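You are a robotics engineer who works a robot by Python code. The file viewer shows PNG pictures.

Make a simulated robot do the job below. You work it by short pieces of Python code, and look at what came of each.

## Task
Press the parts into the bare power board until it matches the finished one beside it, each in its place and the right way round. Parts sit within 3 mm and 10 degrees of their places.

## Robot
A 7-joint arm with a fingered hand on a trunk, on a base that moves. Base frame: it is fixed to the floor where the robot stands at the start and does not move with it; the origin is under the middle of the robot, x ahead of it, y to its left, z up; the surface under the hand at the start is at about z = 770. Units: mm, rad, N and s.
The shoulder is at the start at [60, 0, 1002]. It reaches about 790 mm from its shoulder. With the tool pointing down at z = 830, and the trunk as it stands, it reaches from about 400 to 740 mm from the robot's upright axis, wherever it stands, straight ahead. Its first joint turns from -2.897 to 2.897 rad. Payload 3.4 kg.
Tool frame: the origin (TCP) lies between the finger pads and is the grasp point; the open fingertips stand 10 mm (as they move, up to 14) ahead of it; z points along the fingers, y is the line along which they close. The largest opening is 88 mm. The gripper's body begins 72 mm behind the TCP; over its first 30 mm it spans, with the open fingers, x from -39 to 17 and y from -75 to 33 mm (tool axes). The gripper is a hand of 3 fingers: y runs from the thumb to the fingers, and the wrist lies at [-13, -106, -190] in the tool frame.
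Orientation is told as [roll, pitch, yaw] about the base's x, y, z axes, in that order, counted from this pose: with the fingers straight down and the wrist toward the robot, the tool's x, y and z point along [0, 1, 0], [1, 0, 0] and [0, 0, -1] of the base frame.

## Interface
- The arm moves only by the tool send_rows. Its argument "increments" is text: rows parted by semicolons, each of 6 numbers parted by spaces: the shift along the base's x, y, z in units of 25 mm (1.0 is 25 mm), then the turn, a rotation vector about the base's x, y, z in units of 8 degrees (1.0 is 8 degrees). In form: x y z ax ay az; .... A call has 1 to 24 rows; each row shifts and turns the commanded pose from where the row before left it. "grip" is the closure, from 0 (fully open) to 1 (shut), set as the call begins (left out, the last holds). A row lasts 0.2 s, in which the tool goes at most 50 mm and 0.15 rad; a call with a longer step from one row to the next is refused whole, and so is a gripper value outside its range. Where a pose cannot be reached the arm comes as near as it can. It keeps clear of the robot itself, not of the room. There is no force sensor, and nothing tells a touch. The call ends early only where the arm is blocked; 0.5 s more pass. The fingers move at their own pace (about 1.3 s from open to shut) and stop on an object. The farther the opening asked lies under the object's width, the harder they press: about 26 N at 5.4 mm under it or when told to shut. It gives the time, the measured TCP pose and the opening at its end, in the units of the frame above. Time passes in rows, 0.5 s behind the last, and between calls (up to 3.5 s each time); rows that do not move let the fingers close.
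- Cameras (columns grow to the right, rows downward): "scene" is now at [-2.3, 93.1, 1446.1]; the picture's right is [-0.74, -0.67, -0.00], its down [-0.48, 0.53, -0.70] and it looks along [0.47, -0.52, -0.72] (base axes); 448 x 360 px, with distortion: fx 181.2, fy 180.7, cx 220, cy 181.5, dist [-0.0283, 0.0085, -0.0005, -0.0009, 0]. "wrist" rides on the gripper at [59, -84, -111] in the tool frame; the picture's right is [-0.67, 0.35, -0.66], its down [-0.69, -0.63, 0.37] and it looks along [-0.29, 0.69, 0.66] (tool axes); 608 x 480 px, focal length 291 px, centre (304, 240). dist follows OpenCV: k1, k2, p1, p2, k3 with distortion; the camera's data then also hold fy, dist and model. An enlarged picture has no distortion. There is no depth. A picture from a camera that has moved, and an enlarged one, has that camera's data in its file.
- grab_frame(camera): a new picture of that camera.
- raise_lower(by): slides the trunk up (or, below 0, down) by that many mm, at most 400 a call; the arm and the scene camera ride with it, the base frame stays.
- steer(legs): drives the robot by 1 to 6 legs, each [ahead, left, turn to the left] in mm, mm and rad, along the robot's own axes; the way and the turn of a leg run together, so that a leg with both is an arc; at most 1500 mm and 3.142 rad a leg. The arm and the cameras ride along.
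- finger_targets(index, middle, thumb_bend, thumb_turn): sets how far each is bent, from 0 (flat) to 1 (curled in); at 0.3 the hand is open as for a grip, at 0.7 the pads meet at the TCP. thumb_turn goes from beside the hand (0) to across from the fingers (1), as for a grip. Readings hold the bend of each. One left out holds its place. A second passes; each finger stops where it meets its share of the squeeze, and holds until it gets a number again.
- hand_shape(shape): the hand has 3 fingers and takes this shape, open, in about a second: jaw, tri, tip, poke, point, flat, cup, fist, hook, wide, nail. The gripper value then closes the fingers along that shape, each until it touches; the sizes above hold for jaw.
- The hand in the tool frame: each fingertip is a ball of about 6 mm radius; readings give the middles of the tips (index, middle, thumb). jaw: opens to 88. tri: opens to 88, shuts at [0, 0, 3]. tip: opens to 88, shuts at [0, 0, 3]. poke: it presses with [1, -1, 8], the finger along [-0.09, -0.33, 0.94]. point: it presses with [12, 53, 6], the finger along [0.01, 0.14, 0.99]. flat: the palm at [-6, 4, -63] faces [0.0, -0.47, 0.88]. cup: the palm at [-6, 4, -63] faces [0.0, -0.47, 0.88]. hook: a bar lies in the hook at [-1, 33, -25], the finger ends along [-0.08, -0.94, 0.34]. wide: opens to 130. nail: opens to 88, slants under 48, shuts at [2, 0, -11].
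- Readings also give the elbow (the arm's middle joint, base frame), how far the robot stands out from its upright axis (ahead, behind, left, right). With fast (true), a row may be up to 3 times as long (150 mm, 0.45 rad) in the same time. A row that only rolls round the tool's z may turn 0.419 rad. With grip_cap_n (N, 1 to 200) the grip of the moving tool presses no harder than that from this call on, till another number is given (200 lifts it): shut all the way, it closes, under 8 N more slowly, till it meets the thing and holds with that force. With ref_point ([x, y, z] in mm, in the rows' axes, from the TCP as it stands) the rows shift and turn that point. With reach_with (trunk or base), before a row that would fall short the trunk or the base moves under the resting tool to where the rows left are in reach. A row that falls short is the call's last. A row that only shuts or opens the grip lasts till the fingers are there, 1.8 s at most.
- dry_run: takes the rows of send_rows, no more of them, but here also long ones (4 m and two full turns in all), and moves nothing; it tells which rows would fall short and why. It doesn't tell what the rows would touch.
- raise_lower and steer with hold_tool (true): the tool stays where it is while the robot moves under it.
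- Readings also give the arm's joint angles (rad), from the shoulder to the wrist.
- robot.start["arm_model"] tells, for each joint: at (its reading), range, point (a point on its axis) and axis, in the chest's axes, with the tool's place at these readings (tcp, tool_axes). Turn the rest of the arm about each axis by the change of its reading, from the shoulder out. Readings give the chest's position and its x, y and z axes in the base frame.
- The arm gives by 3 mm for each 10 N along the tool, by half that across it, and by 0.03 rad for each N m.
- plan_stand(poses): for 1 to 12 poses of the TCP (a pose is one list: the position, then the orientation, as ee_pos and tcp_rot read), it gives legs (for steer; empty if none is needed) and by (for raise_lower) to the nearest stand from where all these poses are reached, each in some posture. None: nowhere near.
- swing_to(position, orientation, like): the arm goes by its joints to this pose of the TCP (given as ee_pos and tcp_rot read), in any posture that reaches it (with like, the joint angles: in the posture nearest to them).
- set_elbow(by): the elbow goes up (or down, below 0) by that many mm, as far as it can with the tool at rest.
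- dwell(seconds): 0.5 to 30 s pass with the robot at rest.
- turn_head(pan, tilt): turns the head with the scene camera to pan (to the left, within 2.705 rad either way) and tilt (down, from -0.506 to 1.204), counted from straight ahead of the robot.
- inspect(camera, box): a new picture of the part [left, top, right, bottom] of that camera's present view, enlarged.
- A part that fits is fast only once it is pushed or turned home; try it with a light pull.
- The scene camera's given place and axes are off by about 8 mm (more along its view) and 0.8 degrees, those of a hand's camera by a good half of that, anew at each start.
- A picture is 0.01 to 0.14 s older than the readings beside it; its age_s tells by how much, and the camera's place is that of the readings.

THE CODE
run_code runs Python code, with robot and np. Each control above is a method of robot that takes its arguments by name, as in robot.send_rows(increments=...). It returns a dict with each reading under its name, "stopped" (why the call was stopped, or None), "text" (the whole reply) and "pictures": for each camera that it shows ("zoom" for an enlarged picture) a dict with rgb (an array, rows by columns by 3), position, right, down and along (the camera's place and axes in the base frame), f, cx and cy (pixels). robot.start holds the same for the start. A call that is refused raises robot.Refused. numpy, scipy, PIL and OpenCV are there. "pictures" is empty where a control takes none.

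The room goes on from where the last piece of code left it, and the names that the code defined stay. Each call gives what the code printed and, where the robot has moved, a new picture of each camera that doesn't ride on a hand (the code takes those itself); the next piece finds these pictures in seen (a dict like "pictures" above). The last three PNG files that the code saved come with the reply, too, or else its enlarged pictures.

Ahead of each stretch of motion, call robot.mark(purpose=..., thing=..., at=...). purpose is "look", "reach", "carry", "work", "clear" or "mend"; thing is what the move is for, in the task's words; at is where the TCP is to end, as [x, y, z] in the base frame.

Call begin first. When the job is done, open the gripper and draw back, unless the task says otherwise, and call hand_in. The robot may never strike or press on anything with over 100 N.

Request:
begin()

```text
The code runs in /workdir/runs/start0.
clock: 0.0
ee_pos: [363.5, -173.4, 991.0]
tcp_rot: [-0.001, 0.001, 0.001]
gripper_width: 87.9
shape: jaw
bend: [0.3, 0.3, 0.3, 0.97]
fingertips: [[4.8, 49.0, 2.8], [-9.2, 49.8, 2.0], [-0.4, -49.9, 0.7]]
joint angles: [0.572, -0.248, -0.159, 2.192, 0.557, 0.771, -1.058]
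elbow: [33.2, 13.2, 1263.9]
trunk travel left (down, up): [-475.0, 115.0]
robot x, y, heading: [1.0, -2.6, 0.0]
stands out: [428.0, 245.0, 237.0, 238.0]
chest position: [-1.1, -0.3, 1001.8]
chest axes: [[1.0, 0.0, 0.0007], [0.0, 1.0, -0.0003], [-0.0007, 0.0003, 1.0]]
head pan, tilt: [-0.84, 0.801]
at 0 s; pictures: scene
```

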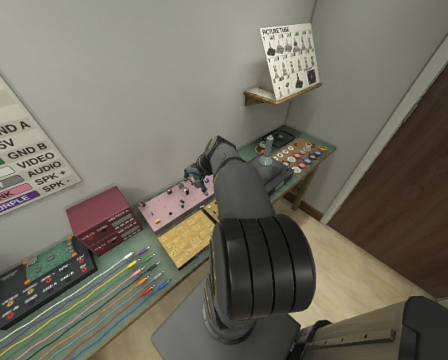

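```python
import numpy as np, json
from PIL import Image
print(robot.start.keys())
print({k:v for k,v in robot.start.items() if k not in('pictures',)})
def save(p,name,scale=1):
    im=Image.fromarray(np.asarray(p['rgb']).astype(np.uint8))
    if scale!=1: im=im.resize((int(im.width*scale),int(im.height*scale)),Image.LANCZOS)
    im.save(name)
r=robot.grab_frame(camera='wrist')
print(r['text'])
w0=r['pictures']['wrist']
print({k:v for k,v in w0.items() if k!='rgb'})
save(w0,'w0.png',1.5)
r=robot.inspect(camera='scene',box=[120,150,260,280])
z0=r['pictures']['zoom']
print({k:v for k,v in z0.items() if k!='rgb'}, z0['rgb'].shape)
save(z0,'z0.png')
```

```text
dict_keys(['stopped', 'text', 'clock', 'ee_pos', 'tcp_rot', 'gripper_width', 'shape', 'bend', 'fingertips', 'joint angles', 'elbow', 'trunk travel left (down, up)', 'robot x, y, heading', 'stands out', 'chest position', 'chest axes', 'head pan, tilt', 'pictures', 'arm_model'])
{'stopped': None, 'text': 'clock: 0.0\nee_pos: [363.5, -173.4, 991.0]\ntcp_rot: [-0.001, 0.001, 0.001]\ngripper_width: 87.9\nshape: jaw\nbend: [0.3, 0.3, 0.3, 0.97]\nfingertips: [[4.8, 49.0, 2.8], [-9.2, 49.8, 2.0], [-0.4, -49.9, 0.7]]\njoint angles: [0.572, -0.248, -0.159, 2.192, 0.557, 0.771, -1.058]\nelbow: [33.2, 13.2, 1263.9]\ntrunk travel left (down, up): [-475.0, 115.0]\nrobot x, y, heading: [1.0, -2.6, 0.0]\nstands out: [428.0, 245.0, 237.0, 238.0]\nchest position: [-1.1, -0.3, 1001.8]\nchest axes: [[1.0, 0.0, 0.0007], [0.0, 1.0, -0.0003], [-0.0007, 0.0003, 1.0]]\nhead pan, tilt: [-0.84, 0.801]', 'clock': 0.0, 'ee_pos': [363.5, -173.4, 991.0], 'tcp_rot': [-0.001, 0.001, 0.001], 'gripper_width': 87.9, 'shape': 'jaw', 'bend': [0.3, 0.3, 0.3, 0.97], 'fingertips': [[4.8, 49.0, 2.8], [-9.2, 49.8, 2.0], [-0.4, -49.9, 0.7]], 'joint angles': [0.572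, -0.248, -0.159, 2.192, 0.557, 0.771, -1.058], 'elbow': [33.2, 13.2, 1263.9], 'trunk travel left (down, up)': [-475.0, 115.0], 'robot x, y, heading': [1.0, -2.6, 0.0], 'stands out': [428.0, 245.0, 237.0, 238.0], 'chest position': [-1.1, -0.3, 1001.8], 'chest axes': [[1.0, 0.0, 0.0007], [0.0, 1.0, -0.0003], [-0.0007, 0.0003, 1.0]], 'head pan, tilt': [-0.84, 0.801], 'arm_model': {'at': [0.57264, -0.24714, -0.15813, 2.19126, 0.55711, 0.77056, -1.05732], 'range': [[-2.86234, 2.86234], [-1.46608, 2.05949], [-2.56563, 2.56563], [0.03491, 2.56563], [-2.86234, 2.86234], [-2.00713, 2.00713], [-3.00197, 3.00197]], 'point': [[60.6, -0.3, -153.2], [60.7, -0.3, 0.3], [44.7, 10.0, 76.1], [32.0, 11.8, 261.1], [110.6, -57.8, 256.3], [259.5, -185.9, 178.6], [301.5, -185.9, 122.7]], 'axis': [[-0.0007, 0.0003, -1.0], [0.5418, 0.8405, -0.0001], [-0.205, 0.1322, 0.9698], [0.6634, 0.7473, 0.0383], [0.7046, -0.6067, -0.3679], [0.6962, 0.4909, 0.5237], [0.6011, 0.0002, -0.7992]], 'slides': [False, False, False, False, False, False, False], 'tcp': [365.2, -173.2, -11.3], 'tool_axes': [[0.0002, 1.0, 0.0004], [1.0, -0.0002, -0.0009], [-0.0009, 0.0004, -1.0]]}}
taken
{'position': array([ 280.2, -112.2, 1101.5]), 'right': array([ 0.3481, -0.6707,  0.655 ]), 'down': array([-0.6302, -0.6846, -0.3661]), 'along': array([ 0.694 , -0.2854, -0.661 ]), 'f': 291.1, 'cx': 304.0, 'cy': 240.0, 'age_s': 0.028}
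{'position': array([  -2.3,   93.1, 1446.1]), 'right': array([-7.444e-01, -6.678e-01, -3.000e-04]), 'down': array([-0.4789,  0.5342, -0.6966]), 'along': array([ 0.4653, -0.5184, -0.7174]), 'f': 491.9, 'cx': 306.5, 'cy': 86.3, 'age_s': 0.024} (358, 448, 3)
at 0 s; pictures: w0.png, z0.png
```

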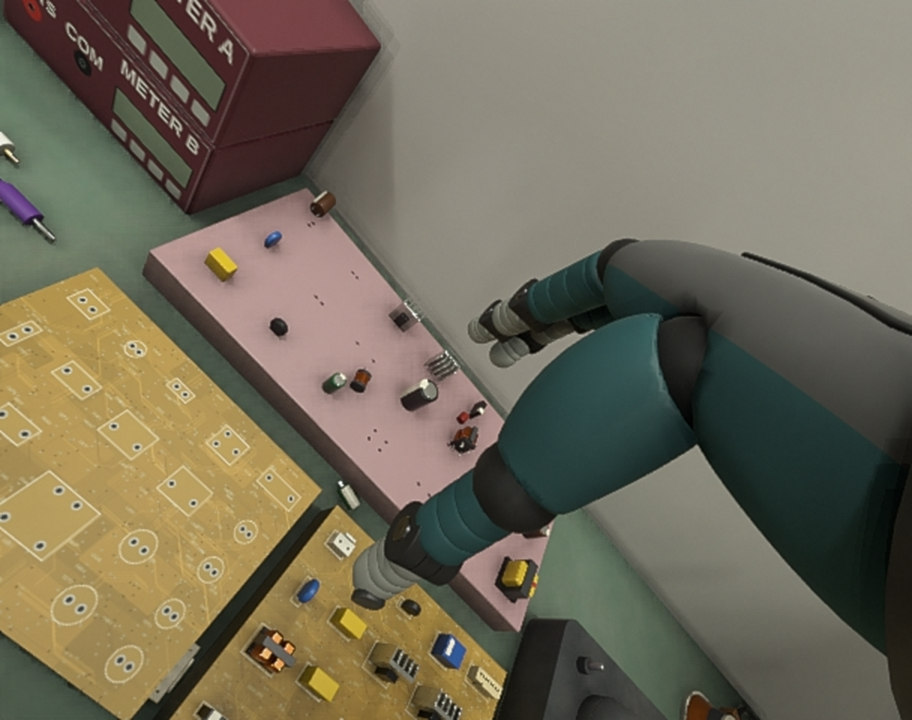

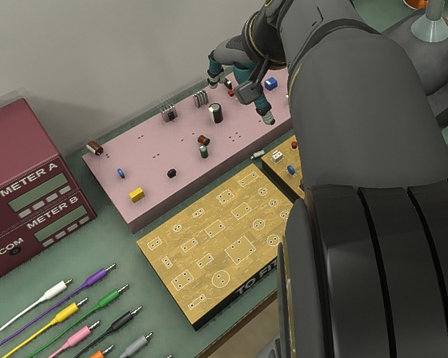

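```python
def zoom(cam,box,name=None,scale=1):
    r=robot.inspect(camera=cam,box=list(box)); z=r['pictures']['zoom']
    if name: save(z,name,scale)
    return z
za=zoom('wrist',[80,100,380,400],'a.png',1.8)
zb=zoom('wrist',[100,320,380,480],'b.png',1.8)
zc=zoom('wrist',[0,160,240,480],'c.png',1.8)
for z in (za,zb,zc): print(z['rgb'].shape,z['f'],z['cx'],z['cy'])
```

```text
(480, 608, 3) 465.8 422.4 224.0
(480, 608, 3) 632.2 443.0 -41.1
(480, 608, 3) 436.7 456.0 120.0
at 0 s; pictures: a.png, b.png, c.png
```

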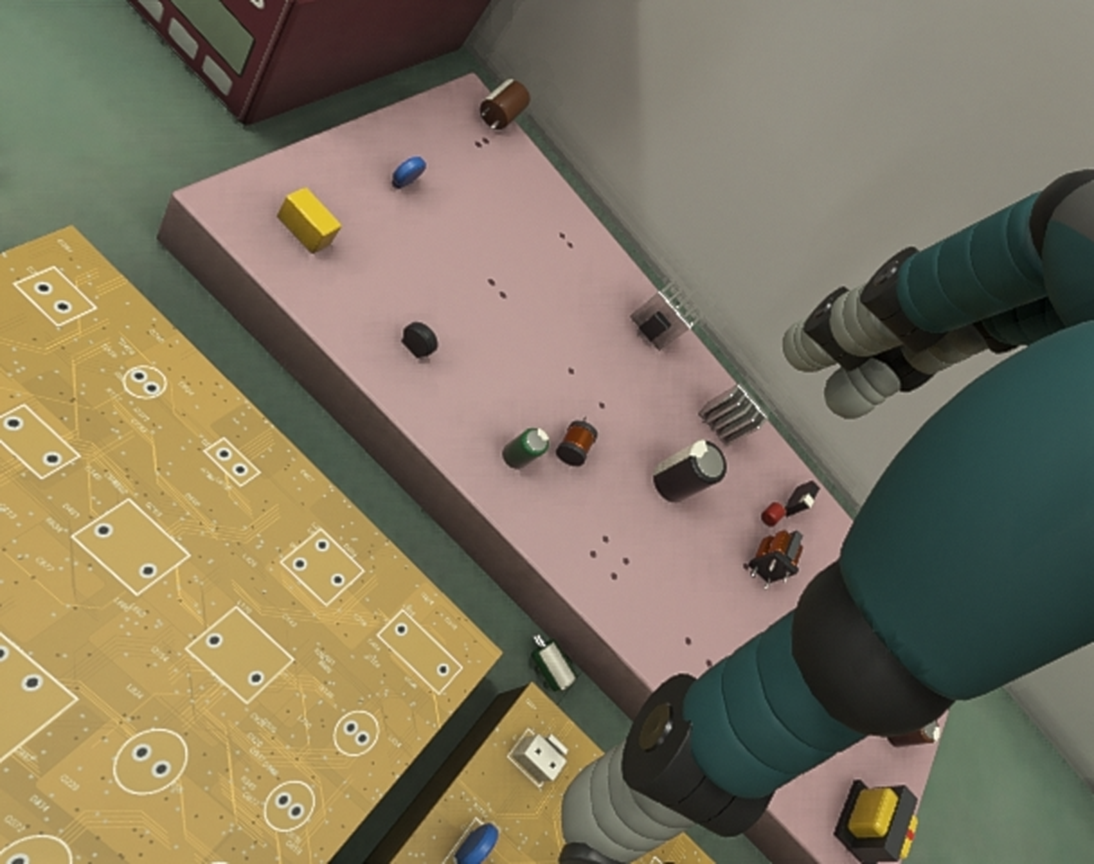

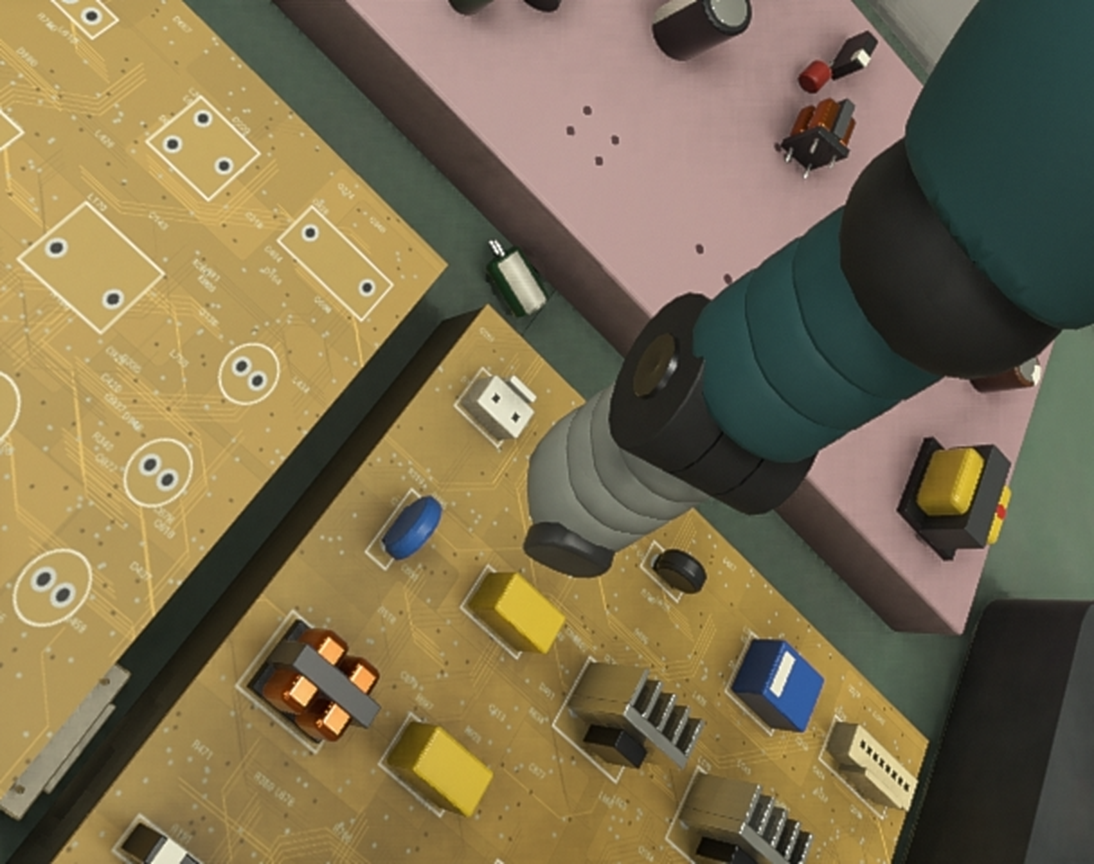

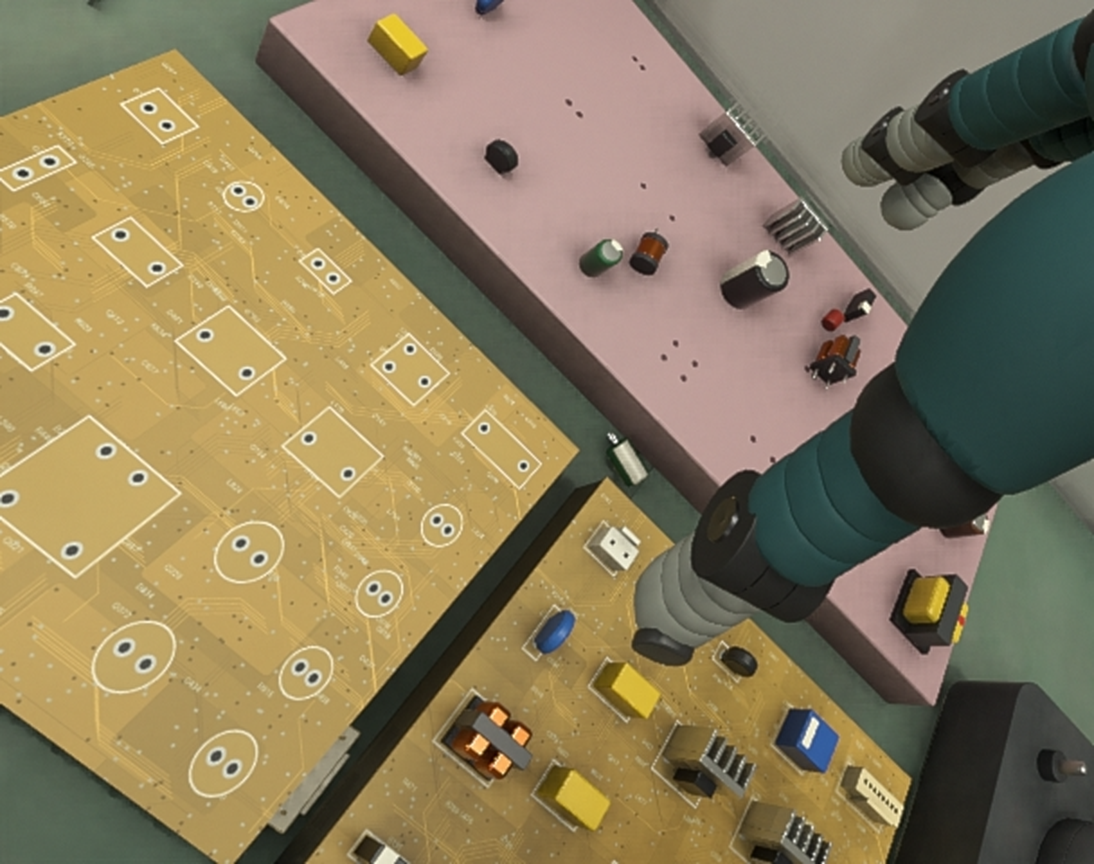

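```python
za=zoom('wrist',[120,110,250,210],'a.png',1.6)
zb=zoom('wrist',[205,190,335,300],'b.png',1.6)
zc=zoom('wrist',[200,290,380,430],'c.png',1.6)
```

```text
at 0 s; pictures: a.png, b.png, c.png
```

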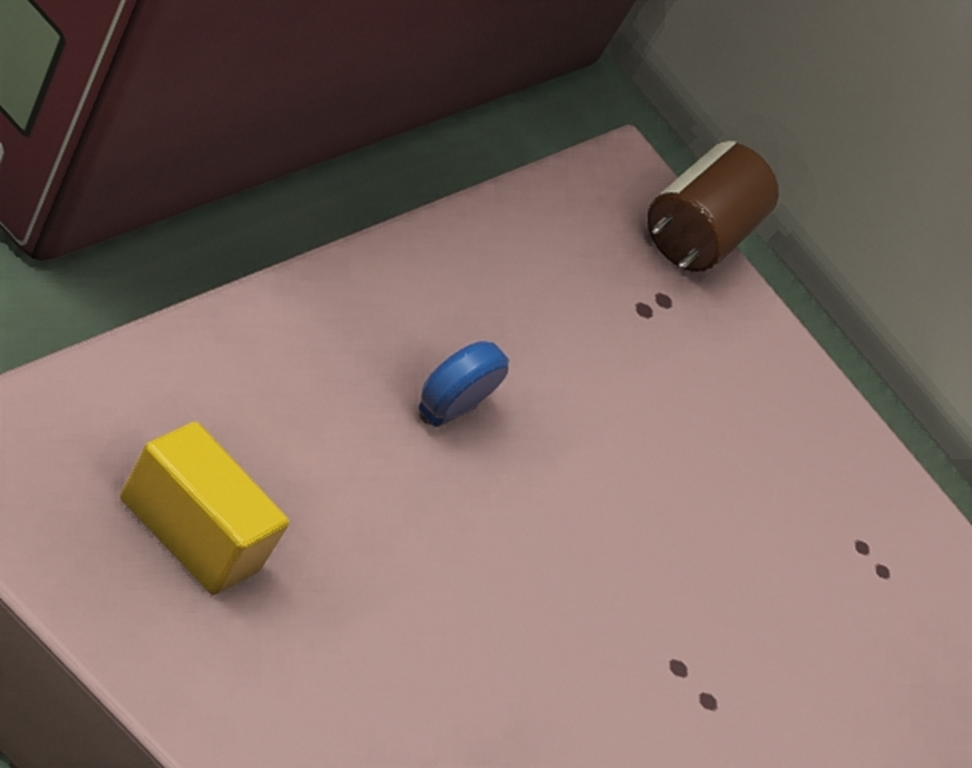

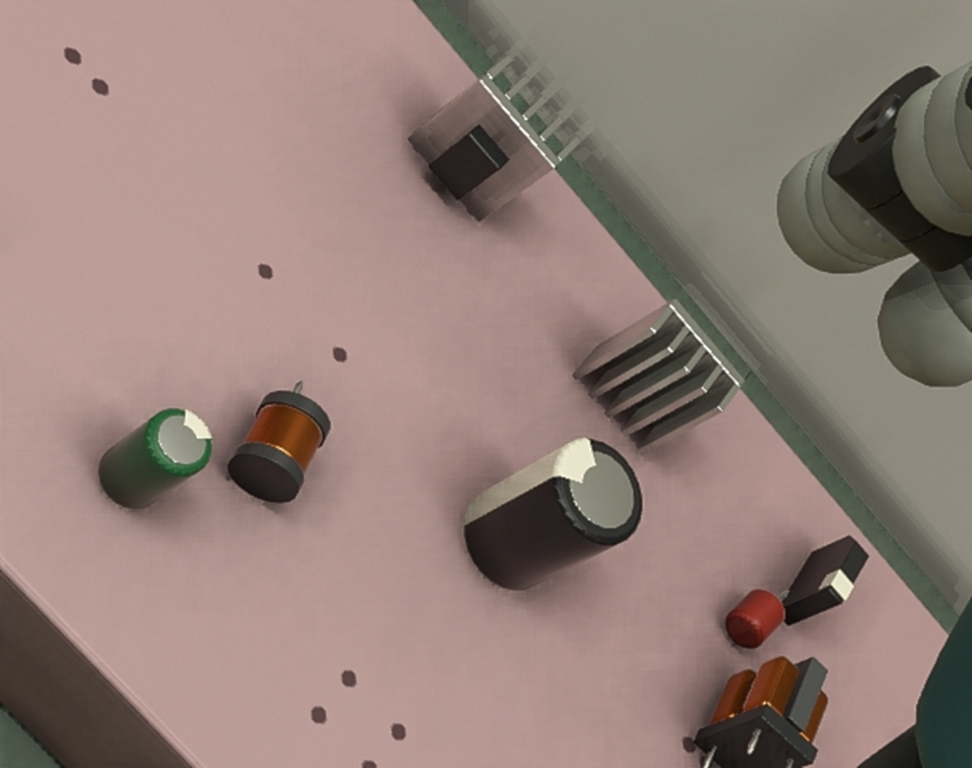

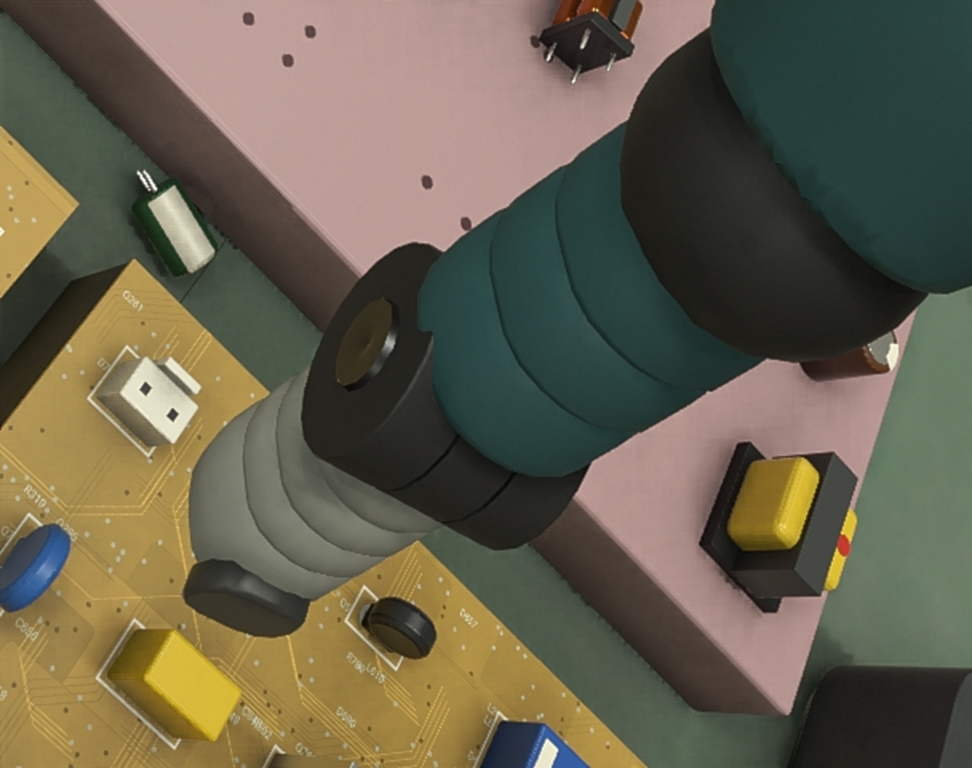

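```python
za=zoom('scene',[135,170,210,230],'a.png',2)
zb=zoom('scene',[170,160,245,220],'b.png',2)
zc=zoom('scene',[150,200,240,275],'c.png',2)
```

```text
at 0 s; pictures: a.png, b.png, c.png
```

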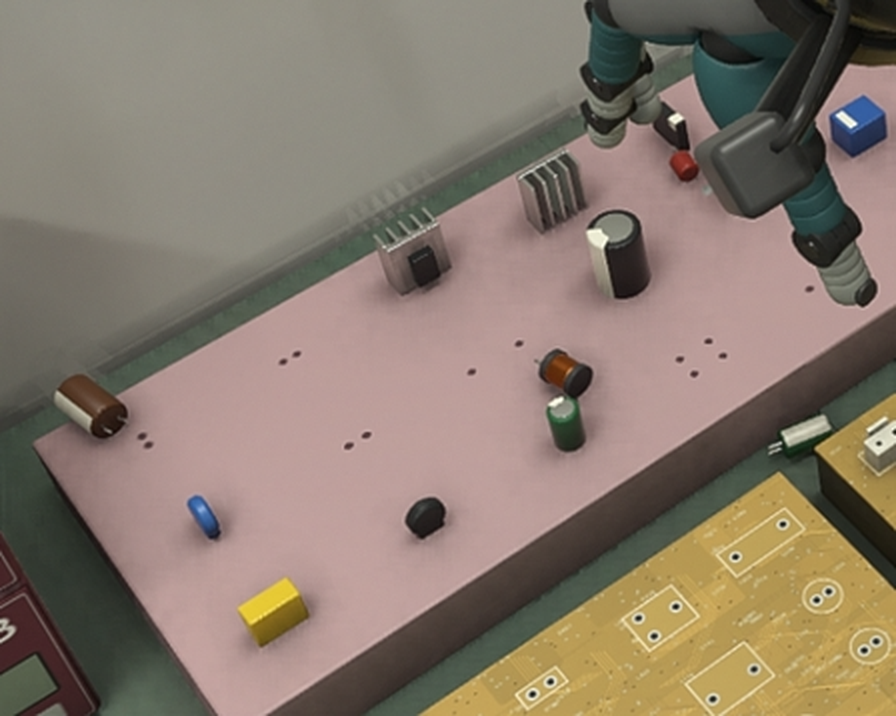

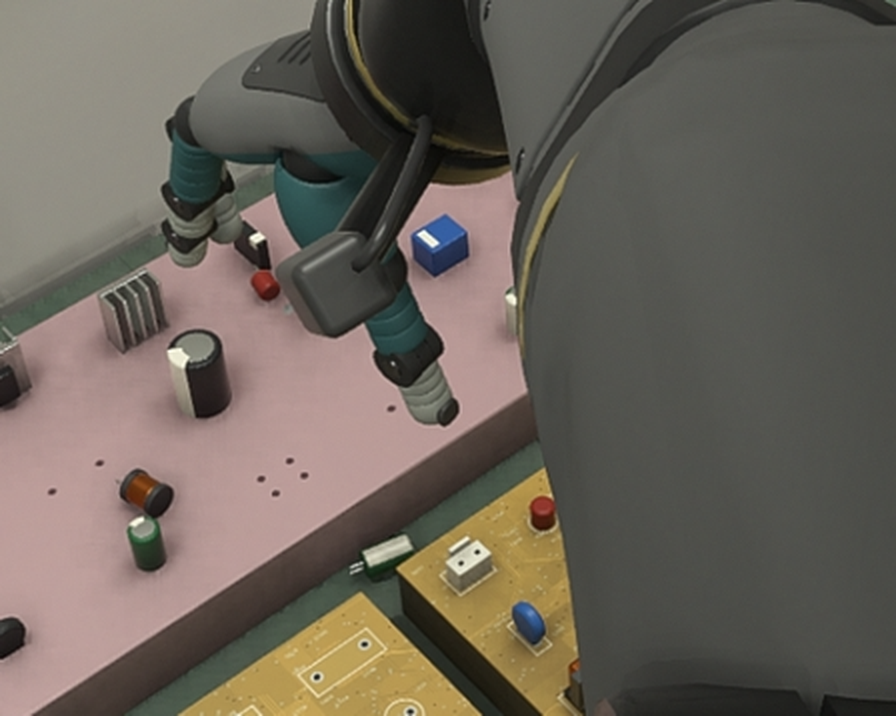

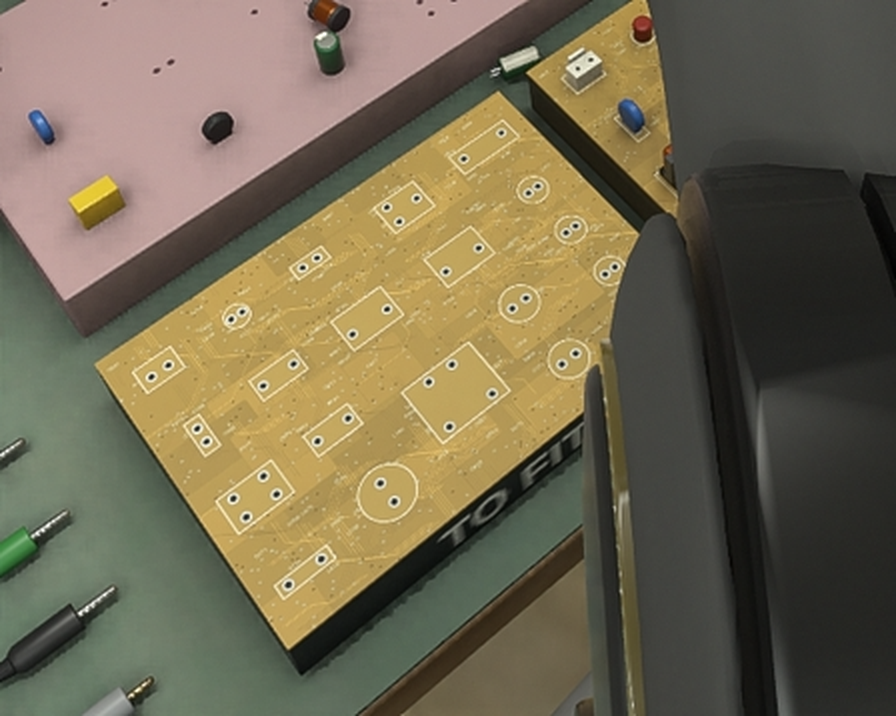

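```python
import cv2, os
from scipy.spatial.transform import Rotation as Rot
def ray(p,u,v):
    d=np.array(p['along'])+(u-p['cx'])/p['f']*np.array(p['right'])+(v-p['cy'])/p['f']*np.array(p['down'])
    return np.array(p['position'],float), d/np.linalg.norm(d)
def onz(p,u,v,z):
    o,d=ray(p,u,v); return o+d*(z-o[2])/d[2]
def proj(p,X):
    X=np.asarray(X,float)-np.array(p['position'])
    z=X@np.array(p['along'])
    return np.stack([p['cx']+p['f']*(X@np.array(p['right']))/z, p['cy']+p['f']*(X@np.array(p['down']))/z],-1)
def tri(obs):
    A=np.zeros((3,3));b=np.zeros(3);R=[]
    for p,u,v in obs:
        o,d=ray(p,u,v);M=np.eye(3)-np.outer(d,d);A+=M;b+=M@o;R.append((o,M))
    X=np.linalg.solve(A,b)
    return X,[round(float(np.linalg.norm(M@(X-o))),2) for o,M in R]
np.set_printoptions(precision=2,suppress=True,linewidth=160)
s_c=zc; s_a=za
w_c=zoom('wrist',[0,160,240,480]); w_a=zoom('wrist',[80,100,380,400])
print('board far-left',tri([(s_c,96/2,365/2),(w_c,176/1.8,49/1.8)]))
print('board far-right',tri([(s_c,499/2,92/2),(w_c,579/1.8,451/1.8)]))
print('fin far-left',tri([(s_c,526/2,73/2),(w_c,607/1.8,478/1.8)]))
print('foam near-left',tri([(s_c,66/2,301/2),(w_c,271/1.8,18/1.8)]))
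print('foam near-left bottom',tri([(s_c,86/2,336/2),(w_c,256/1.8,62/1.8)]))
print('foam far-left',tri([(s_a,34/2,443/2),(w_a,473/1.8,73/1.8)]))
print(os.getcwd(), os.cpu_count())
```

```text
board far-left (array([431.92,   8.31, 757.82]), [13.51, 13.51])
board far-right (array([ 462.57, -252.68,  641.9 ]), [8.74, 8.74])
fin far-left (array([ 473.4 , -285.31,  615.08]), [6.7, 6.7])
foam near-left (array([462.18,  -0.59, 767.55]), [13.99, 13.99])
foam near-left bottom (array([464.04,  -0.89, 730.24]), [13.36, 13.36])
foam far-left (array([602.52, -21.93, 794.28]), [13.21, 13.21])
/workdir/runs/start0 2
at 0 s; pictures: 013_zoom.png, 014_zoom.png
```

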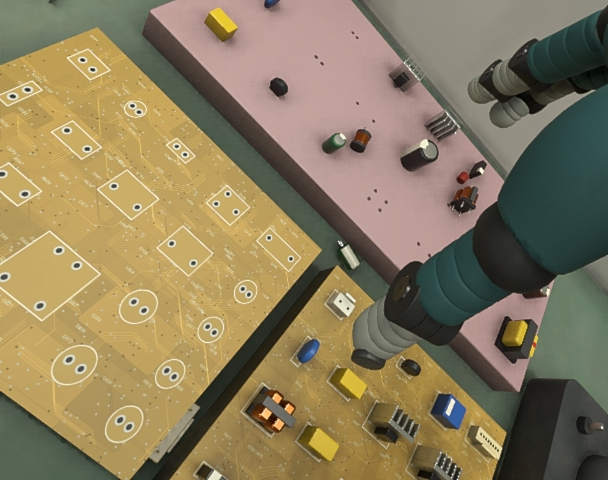

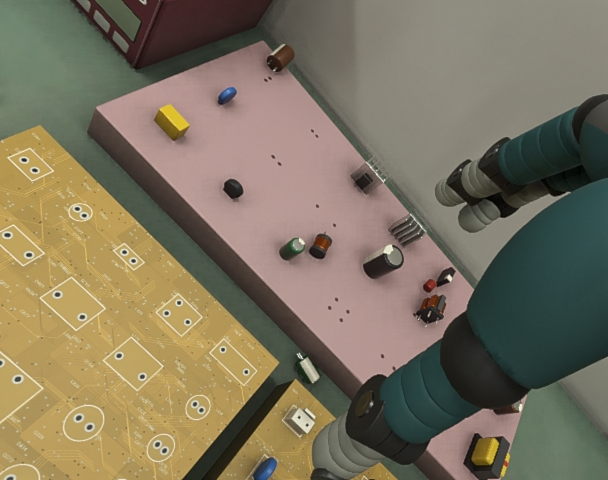

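```python
for z in (770,800):
  print(z)
  for n,(p,u,v) in dict(bFL_s=(s_c,48,182.5),bFL_w=(w_c,176/1.8,49/1.8),bFR_s=(s_c,249.5,46),bFR_w=(w_c,579/1.8,451/1.8),bNL_s=(s_c,289/2,648/2),bNLbot_s=(s_c,302/2,675/2),
    fNL_s=(s_c,33,150.5),fNL_w=(w_c,271/1.8,10),fNLb_w=(w_c,256/1.8,62/1.8),fFL_w=(w_a,473/1.8,73/1.8),fFL_s=(s_a,17,221.5),fNR_w=(w_c,935/1.8,704/1.8)).items():
    print(n,onz(p,u,v,z))
def ortho(p,x0,x1,y0,y1,z,res):
    # image up = +x, image left = +y
    xs=np.arange(x1,x0,-res); ys=np.arange(y1,y0,-res)
    Y,X=np.meshgrid(ys,xs)
    P=np.stack([X,Y,np.full_like(X,z,dtype=float)],-1)
    uv=proj(p,P).astype(np.float32)
    return cv2.remap(np.asarray(p['rgb']),uv[...,0],uv[...,1],cv2.INTER_CUBIC)
Image.fromarray(ortho(w0,200,750,-550,150,800,0.7)).save('a.png')
sfull=zoom('scene',[100,110,340,300])
Image.fromarray(ortho(sfull,100,750,-750,250,800,1)).save('b.png')
```

```text
770
bFL_s [409.07   7.79 770.  ]
bFL_w [440.65   9.16 770.  ]
bFR_s [ 383.34 -202.84  770.  ]
bFR_w [ 416.12 -208.98  770.  ]
bNL_s [258.81  25.55 770.  ]
bNLbot_s [247.69  28.39 770.  ]
fNL_s [443.91  -0.81 770.  ]
fNL_w [476.88   2.77 770.  ]
fNLb_w [457.65  -8.79 770.  ]
fFL_w [648.2  -16.48 770.  ]
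fFL_s [607.52 -20.44 770.  ]
fNR_w [ 427.88 -449.86  770.  ]
800
bFL_s [390.81  11.58 800.  ]
bFL_w [426.13  -1.82 800.  ]
bFR_s [ 366.23 -189.71  800.  ]
bFR_w [ 403.82 -200.22  800.  ]
bNL_s [247.23  28.55 800.  ]
bNLbot_s [236.59  31.26 800.  ]
fNL_s [424.11   3.36 800.  ]
fNL_w [459.08  -7.63 800.  ]
fNLb_w [441.59 -18.15 800.  ]
fFL_w [614.9  -25.14 800.  ]
fFL_s [580.46 -15.4  800.  ]
fNR_w [ 414.52 -419.3   800.  ]
at 0 s; pictures: a.png, b.png
```

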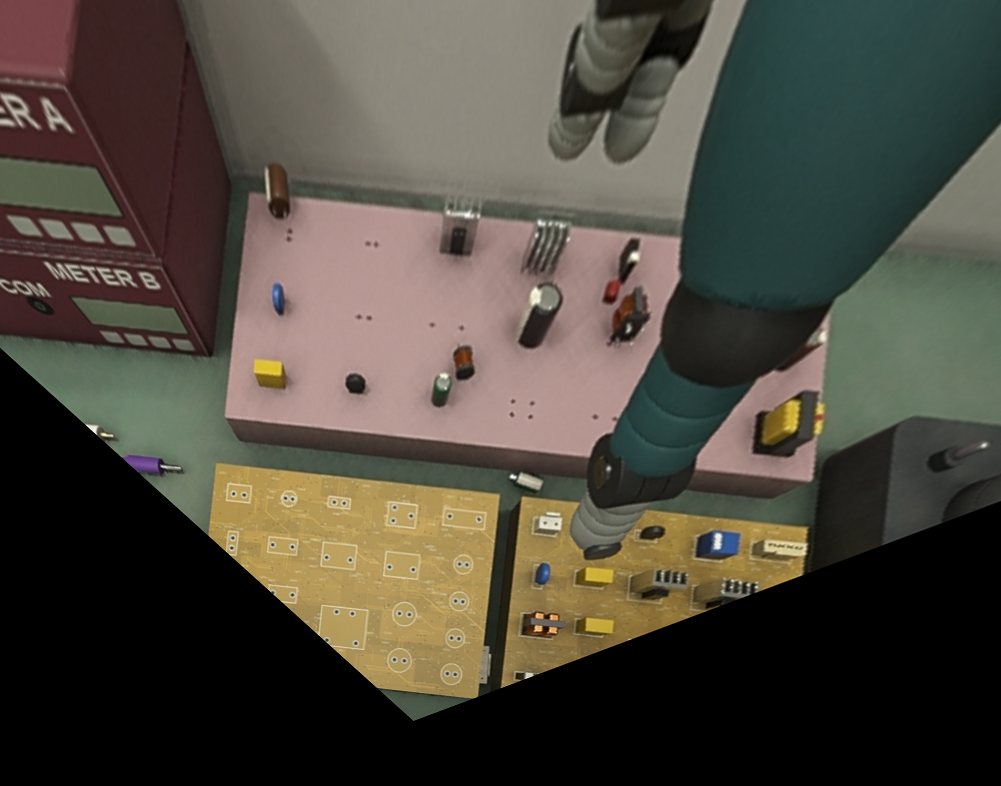

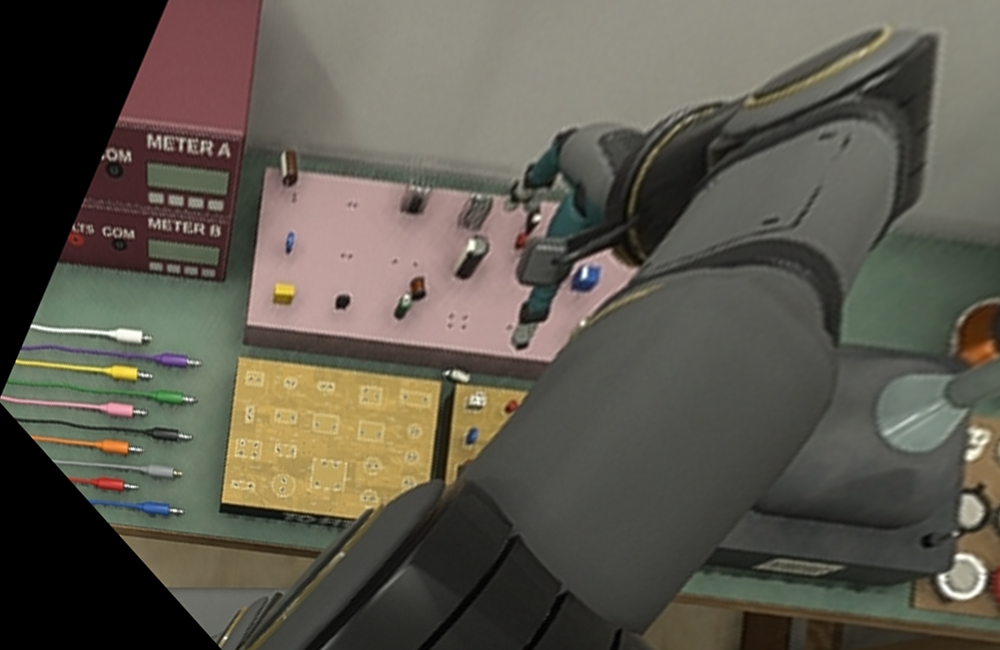

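```python
import time, pickle
os.makedirs('d',exist_ok=True)
R0=np.array([[0,1,0],[1,0,0],[0,0,-1]],float).T
def rpy2R(rpy): return Rot.from_euler('xyz',rpy).as_matrix()@R0
def R2rpy(R): return Rot.from_matrix(R@R0.T).as_euler('xyz')
def mosaic(cam,k=3,box=None):
    W,H=(608,480) if cam=='wrist' else (448,360)
    if box is None: box=[0,0,W,H]
    tw,th=W/k,H/k
    l,t,r_,b=box
    nx=int(np.ceil((r_-l)/(tw*0.96)-1e-6)); ny=int(np.ceil((b-t)/(th*0.96)-1e-6))
    xs=np.linspace(l,r_-tw,nx) if nx>1 else [min(max((l+r_-tw)/2,0),W-tw)]
    ys=np.linspace(t,b-th,ny) if ny>1 else [min(max((t+b-th)/2,0),H-th)]
    tiles=[]
    for y in ys:
        for x in xs:
            tiles.append(robot.inspect(camera=cam,box=[float(x),float(y),float(x+tw),float(y+th)])['pictures']['zoom'])
    return tiles
t0=time.time()
tl=mosaic('wrist',3)
print(time.time()-t0,len(tl),[(t['f'],t['cx'],t['cy']) for t in tl])
print(tl[0]['position'],tl[0]['right'],w0['position'])
poses=[[280,-20,825,0,0,-0.1],[270,-180,825,0,0,-0.1],[590,-40,825,0,0,-0.1],[550,-400,825,0,0,-0.1],[280,-20,825,0,0,1.47],[270,-180,825,0,0,1.47],[280,-20,825,0,0,-1.67],[270,-180,825,0,0,-1.67]]
print(robot.plan_stand(poses=poses)['text'])
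print(robot.plan_stand(poses=poses[:4])['text'])
```

```text
7.889212608337402 16 [(873.3, 911.9, 719.9), (873.3, 506.6, 719.9), (873.3, 101.4, 719.9), (873.3, -303.9, 719.9), (873.3, 911.9, 399.9), (873.3, 506.6, 399.9), (873.3, 101.4, 399.9), (873.3, -303.9, 399.9), (873.3, 911.9, 80.1), (873.3, 506.6, 80.1), (873.3, 101.4, 80.1), (873.3, -303.9, 80.1), (873.3, 911.9, -239.9), (873.3, 506.6, -239.9), (873.3, 101.4, -239.9), (873.3, -303.9, -239.9)]
[ 280.2 -112.2 1101.5] [ 0.35 -0.67  0.66] [ 280.2 -112.2 1101.5]
legs: [[0.0, -225.0, 0.0]]
by: -200.0
legs: [[0.0, -225.0, 0.0]]
by: -200.0
at 0 s; pictures: scene, 029_zoom.png, 030_zoom.png, 031_zoom.png
```

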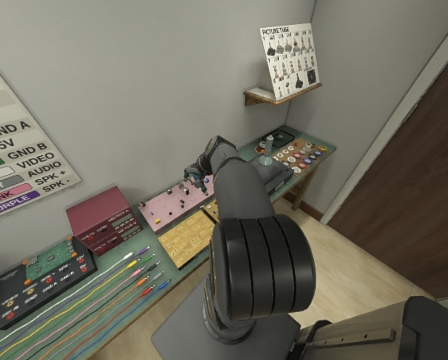

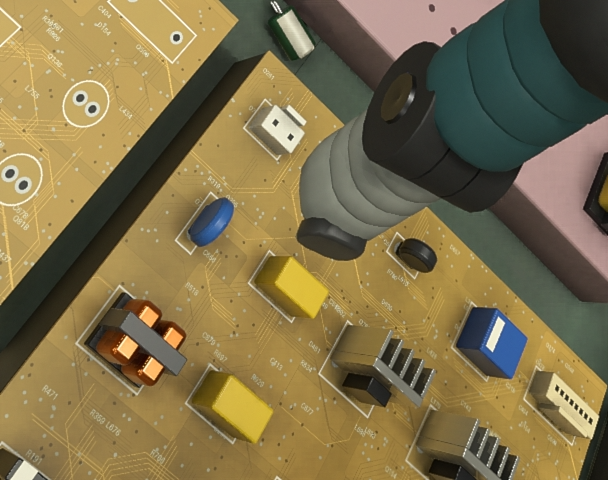

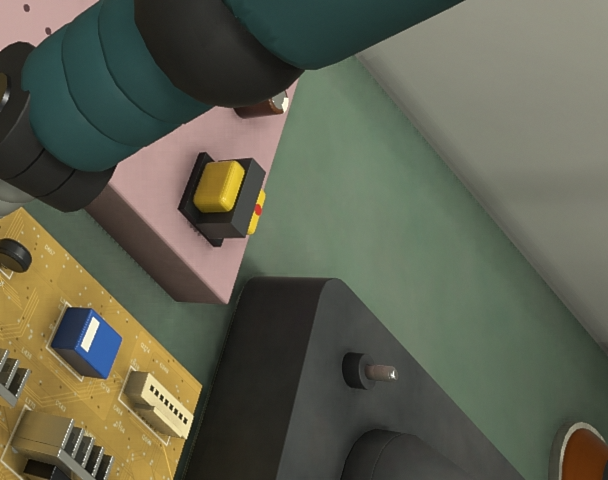

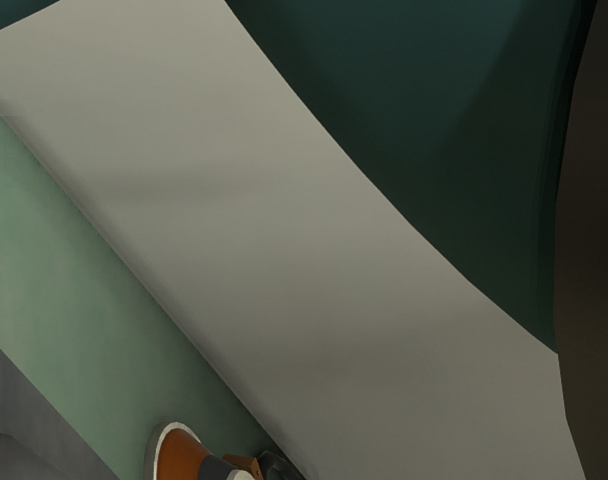

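```python
def merge(tiles):
    f=tiles[0]['f']
    cx=max(t['cx'] for t in tiles); cy=max(t['cy'] for t in tiles)
    h,w=tiles[0]['rgb'].shape[:2]
    W=int(np.ceil(cx-min(t['cx'] for t in tiles)+w)); H=int(np.ceil(cy-min(t['cy'] for t in tiles)+h))
    acc=np.zeros((H,W,3),np.float32); wt=np.zeros((H,W),np.float32)
    wx=np.minimum(np.arange(w)+1,w-np.arange(w)).clip(0,12); wy=np.minimum(np.arange(h)+1,h-np.arange(h)).clip(0,12)
    ww=(np.outer(wy,wx).astype(np.float32))**2
    for t in tiles:
        M=np.array([[1,0,cx-t['cx']],[0,1,cy-t['cy']]],np.float32)
        a=cv2.warpAffine(np.asarray(t['rgb']).astype(np.float32),M,(W,H),flags=cv2.INTER_CUBIC,borderMode=cv2.BORDER_REPLICATE)
        b=cv2.warpAffine(ww,M,(W,H),flags=cv2.INTER_LINEAR)
        acc+=a*b[...,None]; wt+=b
    p={k:tiles[0][k] for k in('position','right','down','along')}
    p.update(rgb=(acc/np.maximum(wt,1e-6)[...,None]).clip(0,255).astype(np.uint8),f=f,cx=cx,cy=cy)
    return p
V={}
V['w0']=merge(tl); V['w0']['ee']=np.array(robot.start['ee_pos']); V['w0']['rot']=np.array(robot.start['tcp_rot'])
print([repr(x) for x in tl[0]['right']], repr(tl[0]['f']), repr(tl[0]['cx']))
AM=robot.start['arm_model']
Q0=np.array(AM['at']); PT=np.array(AM['point']); AX=np.array(AM['axis']); AX/=np.linalg.norm(AX,axis=1)[:,None]
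RNG=np.array(AM['range']); T0=np.array(AM['tcp']); RT0=np.array(AM['tool_axes']).T
def rodr(a,t):
    K=np.array([[0,-a[2],a[1]],[a[2],0,-a[0]],[-a[1],a[0],0]]); return np.eye(3)+np.sin(t)*K+(1-np.cos(t))*K@K
def fk(q):
    R=np.eye(3);t=np.zeros(3);P=[];A=[]
    for i in range(7):
        P.append(R@PT[i]+t);A.append(R@AX[i])
        Ri=rodr(AX[i],q[i]-Q0[i]); t=t+R@(PT[i]-Ri@PT[i]); R=R@Ri
    return R@T0+t,R@RT0,np.array(P),np.array(A)
def ik(p,Rt,q0,it=100,mid=0.02):
    q=np.array(q0,float)
    for k in range(it):
        x,R,P,A=fk(q)
        e=np.r_[(p-x)/200,Rot.from_matrix(Rt@R.T).as_rotvec()]
        if np.linalg.norm(e)<1e-4: break
        J=np.vstack([np.cross(A,x-P).T/200,A.T])
        dq=J.T@np.linalg.solve(J@J.T+1e-3*np.eye(6),e)
        s=np.abs(dq).max(); 
        if s>0.2: dq*=0.2/s
        q=np.clip(q+dq,RNG[:,0],RNG[:,1])
    return q,np.linalg.norm(e)
x,R,P,A=fk(Q0); print(x,R,P)
print('wrist in tool',R.T@(P[5]-x),R.T@(P[6]-x),R.T@A[6])
def dry(p,rpy,cur=None):
    cur=cur or last
    d=(np.array(p)-np.array(cur['ee_pos']))/25
    rv=Rot.from_matrix(rpy2R(rpy)@rpy2R(cur['tcp_rot']).T).as_rotvec()/np.radians(8)
    return robot.dry_run(increments=' '.join('%.3f'%v for v in np.r_[d,rv]))['text']
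last=robot.start
for ps in poses: print(ps,dry(ps[:3],ps[3:]))
Image.fromarray(V['w0']['rgb']).resize((1216,960)).save('a.png')
```

```text
['np.float64(0.3481)', 'np.float64(-0.6707)', 'np.float64(0.655)'] 873.3 911.9
[ 365.2 -173.2  -11.3] [[ 0.  1. -0.]
 [ 1. -0.  0.]
 [ 0. -0. -1.]] [[  60.6   -0.3 -153.2]
 [  60.7   -0.3    0.3]
 [  44.7   10.    76.1]
 [  32.    11.8  261.1]
 [ 110.6  -57.8  256.3]
 [ 259.5 -185.9  178.6]
 [ 301.5 -185.9  122.7]]
wrist in tool [ -12.65 -105.87 -189.81] [ -12.66  -63.82 -133.95] [0.  0.6 0.8]
[280, -20, 825, 0, 0, -0.1] would fall short: row 1 (row 1: joint 4 at its end (1 is at the shoulder); short by 146.0 mm and 0.052 rad; the last pose is in reach with the trunk moved by -200.0 mm; with reach_with the robot looks for a place from which the rows are in reach)
fingertips at the last pose, as now bent (base frame): [[330.0, -19.0, 823.0], [330.0, -33.0, 822.0], [231.0, -14.0, 824.0]]
[270, -180, 825, 0, 0, -0.1] would fall short: row 1 (row 1: joint 4 at its end (1 is at the shoulder); short by 54.0 mm and 0.017 rad; the last pose is in reach with the trunk moved by -100.0 mm; with reach_with the robot looks for a place from which the rows are in reach)
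fingertips at the last pose, as now bent (base frame): [[320.0, -179.0, 823.0], [320.0, -193.0, 822.0], [221.0, -174.0, 824.0]]
[590, -40, 825, 0, 0, -0.1] every row is in reach
fingertips at the last pose, as now bent (base frame): [[640.0, -39.0, 823.0], [640.0, -53.0, 822.0], [541.0, -34.0, 824.0]]
[550, -400, 825, 0, 0, -0.1] every row is in reach
fingertips at the last pose, as now bent (base frame): [[600.0, -399.0, 823.0], [600.0, -413.0, 822.0], [501.0, -394.0, 824.0]]
[280, -20, 825, 0, 0, 1.47] every row is in reach
fingertips at the last pose, as now bent (base frame): [[281.0, 30.0, 823.0], [295.0, 29.0, 822.0], [276.0, -69.0, 824.0]]
[270, -180, 825, 0, 0, 1.47] every row is in reach
fingertips at the last pose, as now bent (base frame): [[271.0, -130.0, 823.0], [285.0, -131.0, 822.0], [266.0, -229.0, 824.0]]
[280, -20, 825, 0, 0, -1.67] would fall short: row 1 (row 1: joint 4 at its end (1 is at the shoulder); short by 163.0 mm and 1.117 rad; another posture of the arm reaches the last pose; with reach_with the robot looks for a place from which the rows are in reach)
fingertips at the last pose, as now bent (base frame): [[281.0, -69.0, 823.0], [267.0, -68.0, 822.0], [286.0, 30.0, 824.0]]
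[270, -180, 825, 0, 0, -1.67] would fall short: row 1 (row 1: joint 4 at its end (1 is at the shoulder); short by 104.0 mm and 0.908 rad; the last pose is in reach with the trunk moved by -100.0 mm; with reach_with the robot looks for a place from which the rows are in reach)
fingertips at the last pose, as now bent (base frame): [[271.0, -229.0, 823.0], [257.0, -228.0, 822.0], [276.0, -130.0, 824.0]]
at 0 s; pictures: scene, a.png
```

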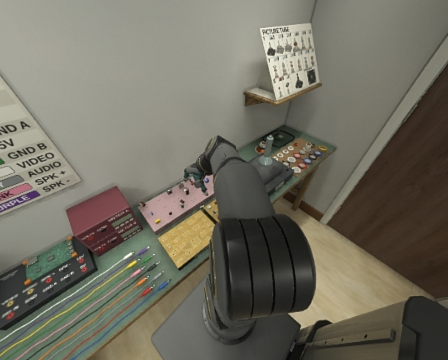

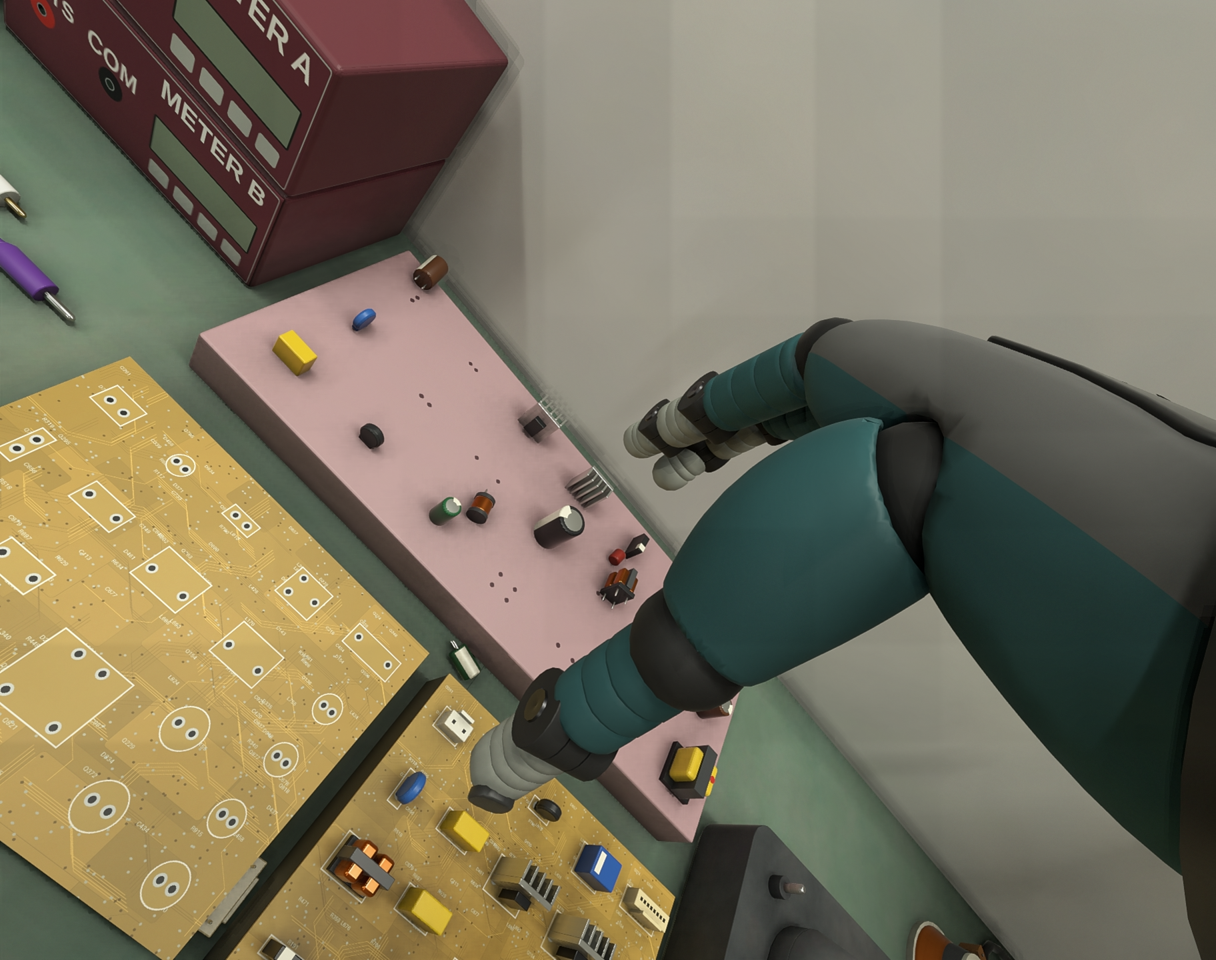

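```python
s_tiles=mosaic('scene',6,[125,165,255,280]); V['s0']=merge(s_tiles)
robot.mark(purpose='reach',thing='the parts on the foam (stand where foam and board are in reach)',at=[263,-353,991])
last=robot.steer(legs=[[-100,-180,0]])
print(last['text'])
def snap(name,k=3,box=None,cam='wrist'):
    p=merge(mosaic(cam,k,box))
    p['ee']=np.array(last['ee_pos']); p['rot']=np.array(last['tcp_rot']); p['tips']=np.array(last['fingertips']); p['q']=np.array(last['joint angles']); p['w']=last['gripper_width']
    V[name]=p
    pickle.dump(p,open('d/%s.pkl'%name,'wb'))
    return p
p=snap('w1',4,[0,60,440,480])
print(p['rgb'].shape)
Image.fromarray(p['rgb']).resize((1320,1260)).save('a.png')
```

```text
clock: 1.9
ee_pos: [266.2, -350.6, 991.1]
tcp_rot: [-0.001, -0.001, 0.005]
gripper_width: 88.0
shape: jaw
bend: [0.3, 0.3, 0.3, 0.97]
fingertips: [[4.8, 49.0, 2.8], [-9.2, 49.8, 2.0], [-0.4, -49.9, 0.7]]
joint angles: [0.572, -0.248, -0.159, 2.192, 0.559, 0.77, -1.058]
elbow: [-70.0, -166.3, 1265.7]
trunk travel left (down, up): [-475.0, 115.0]
robot x, y, heading: [-101.8, -179.7, 0.004]
stands out: [428.0, 265.0, 270.0, 270.0]
chest position: [-99.5, -179.0, 1000.9]
chest axes: [[1.0, 0.004, 0.0008], [-0.004, 1.0, -0.0002], [-0.0008, 0.0002, 1.0]]
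head pan, tilt: [-0.84, 0.801]
(1680, 1760, 3)
at 2 s; pictures: scene, a.png
```

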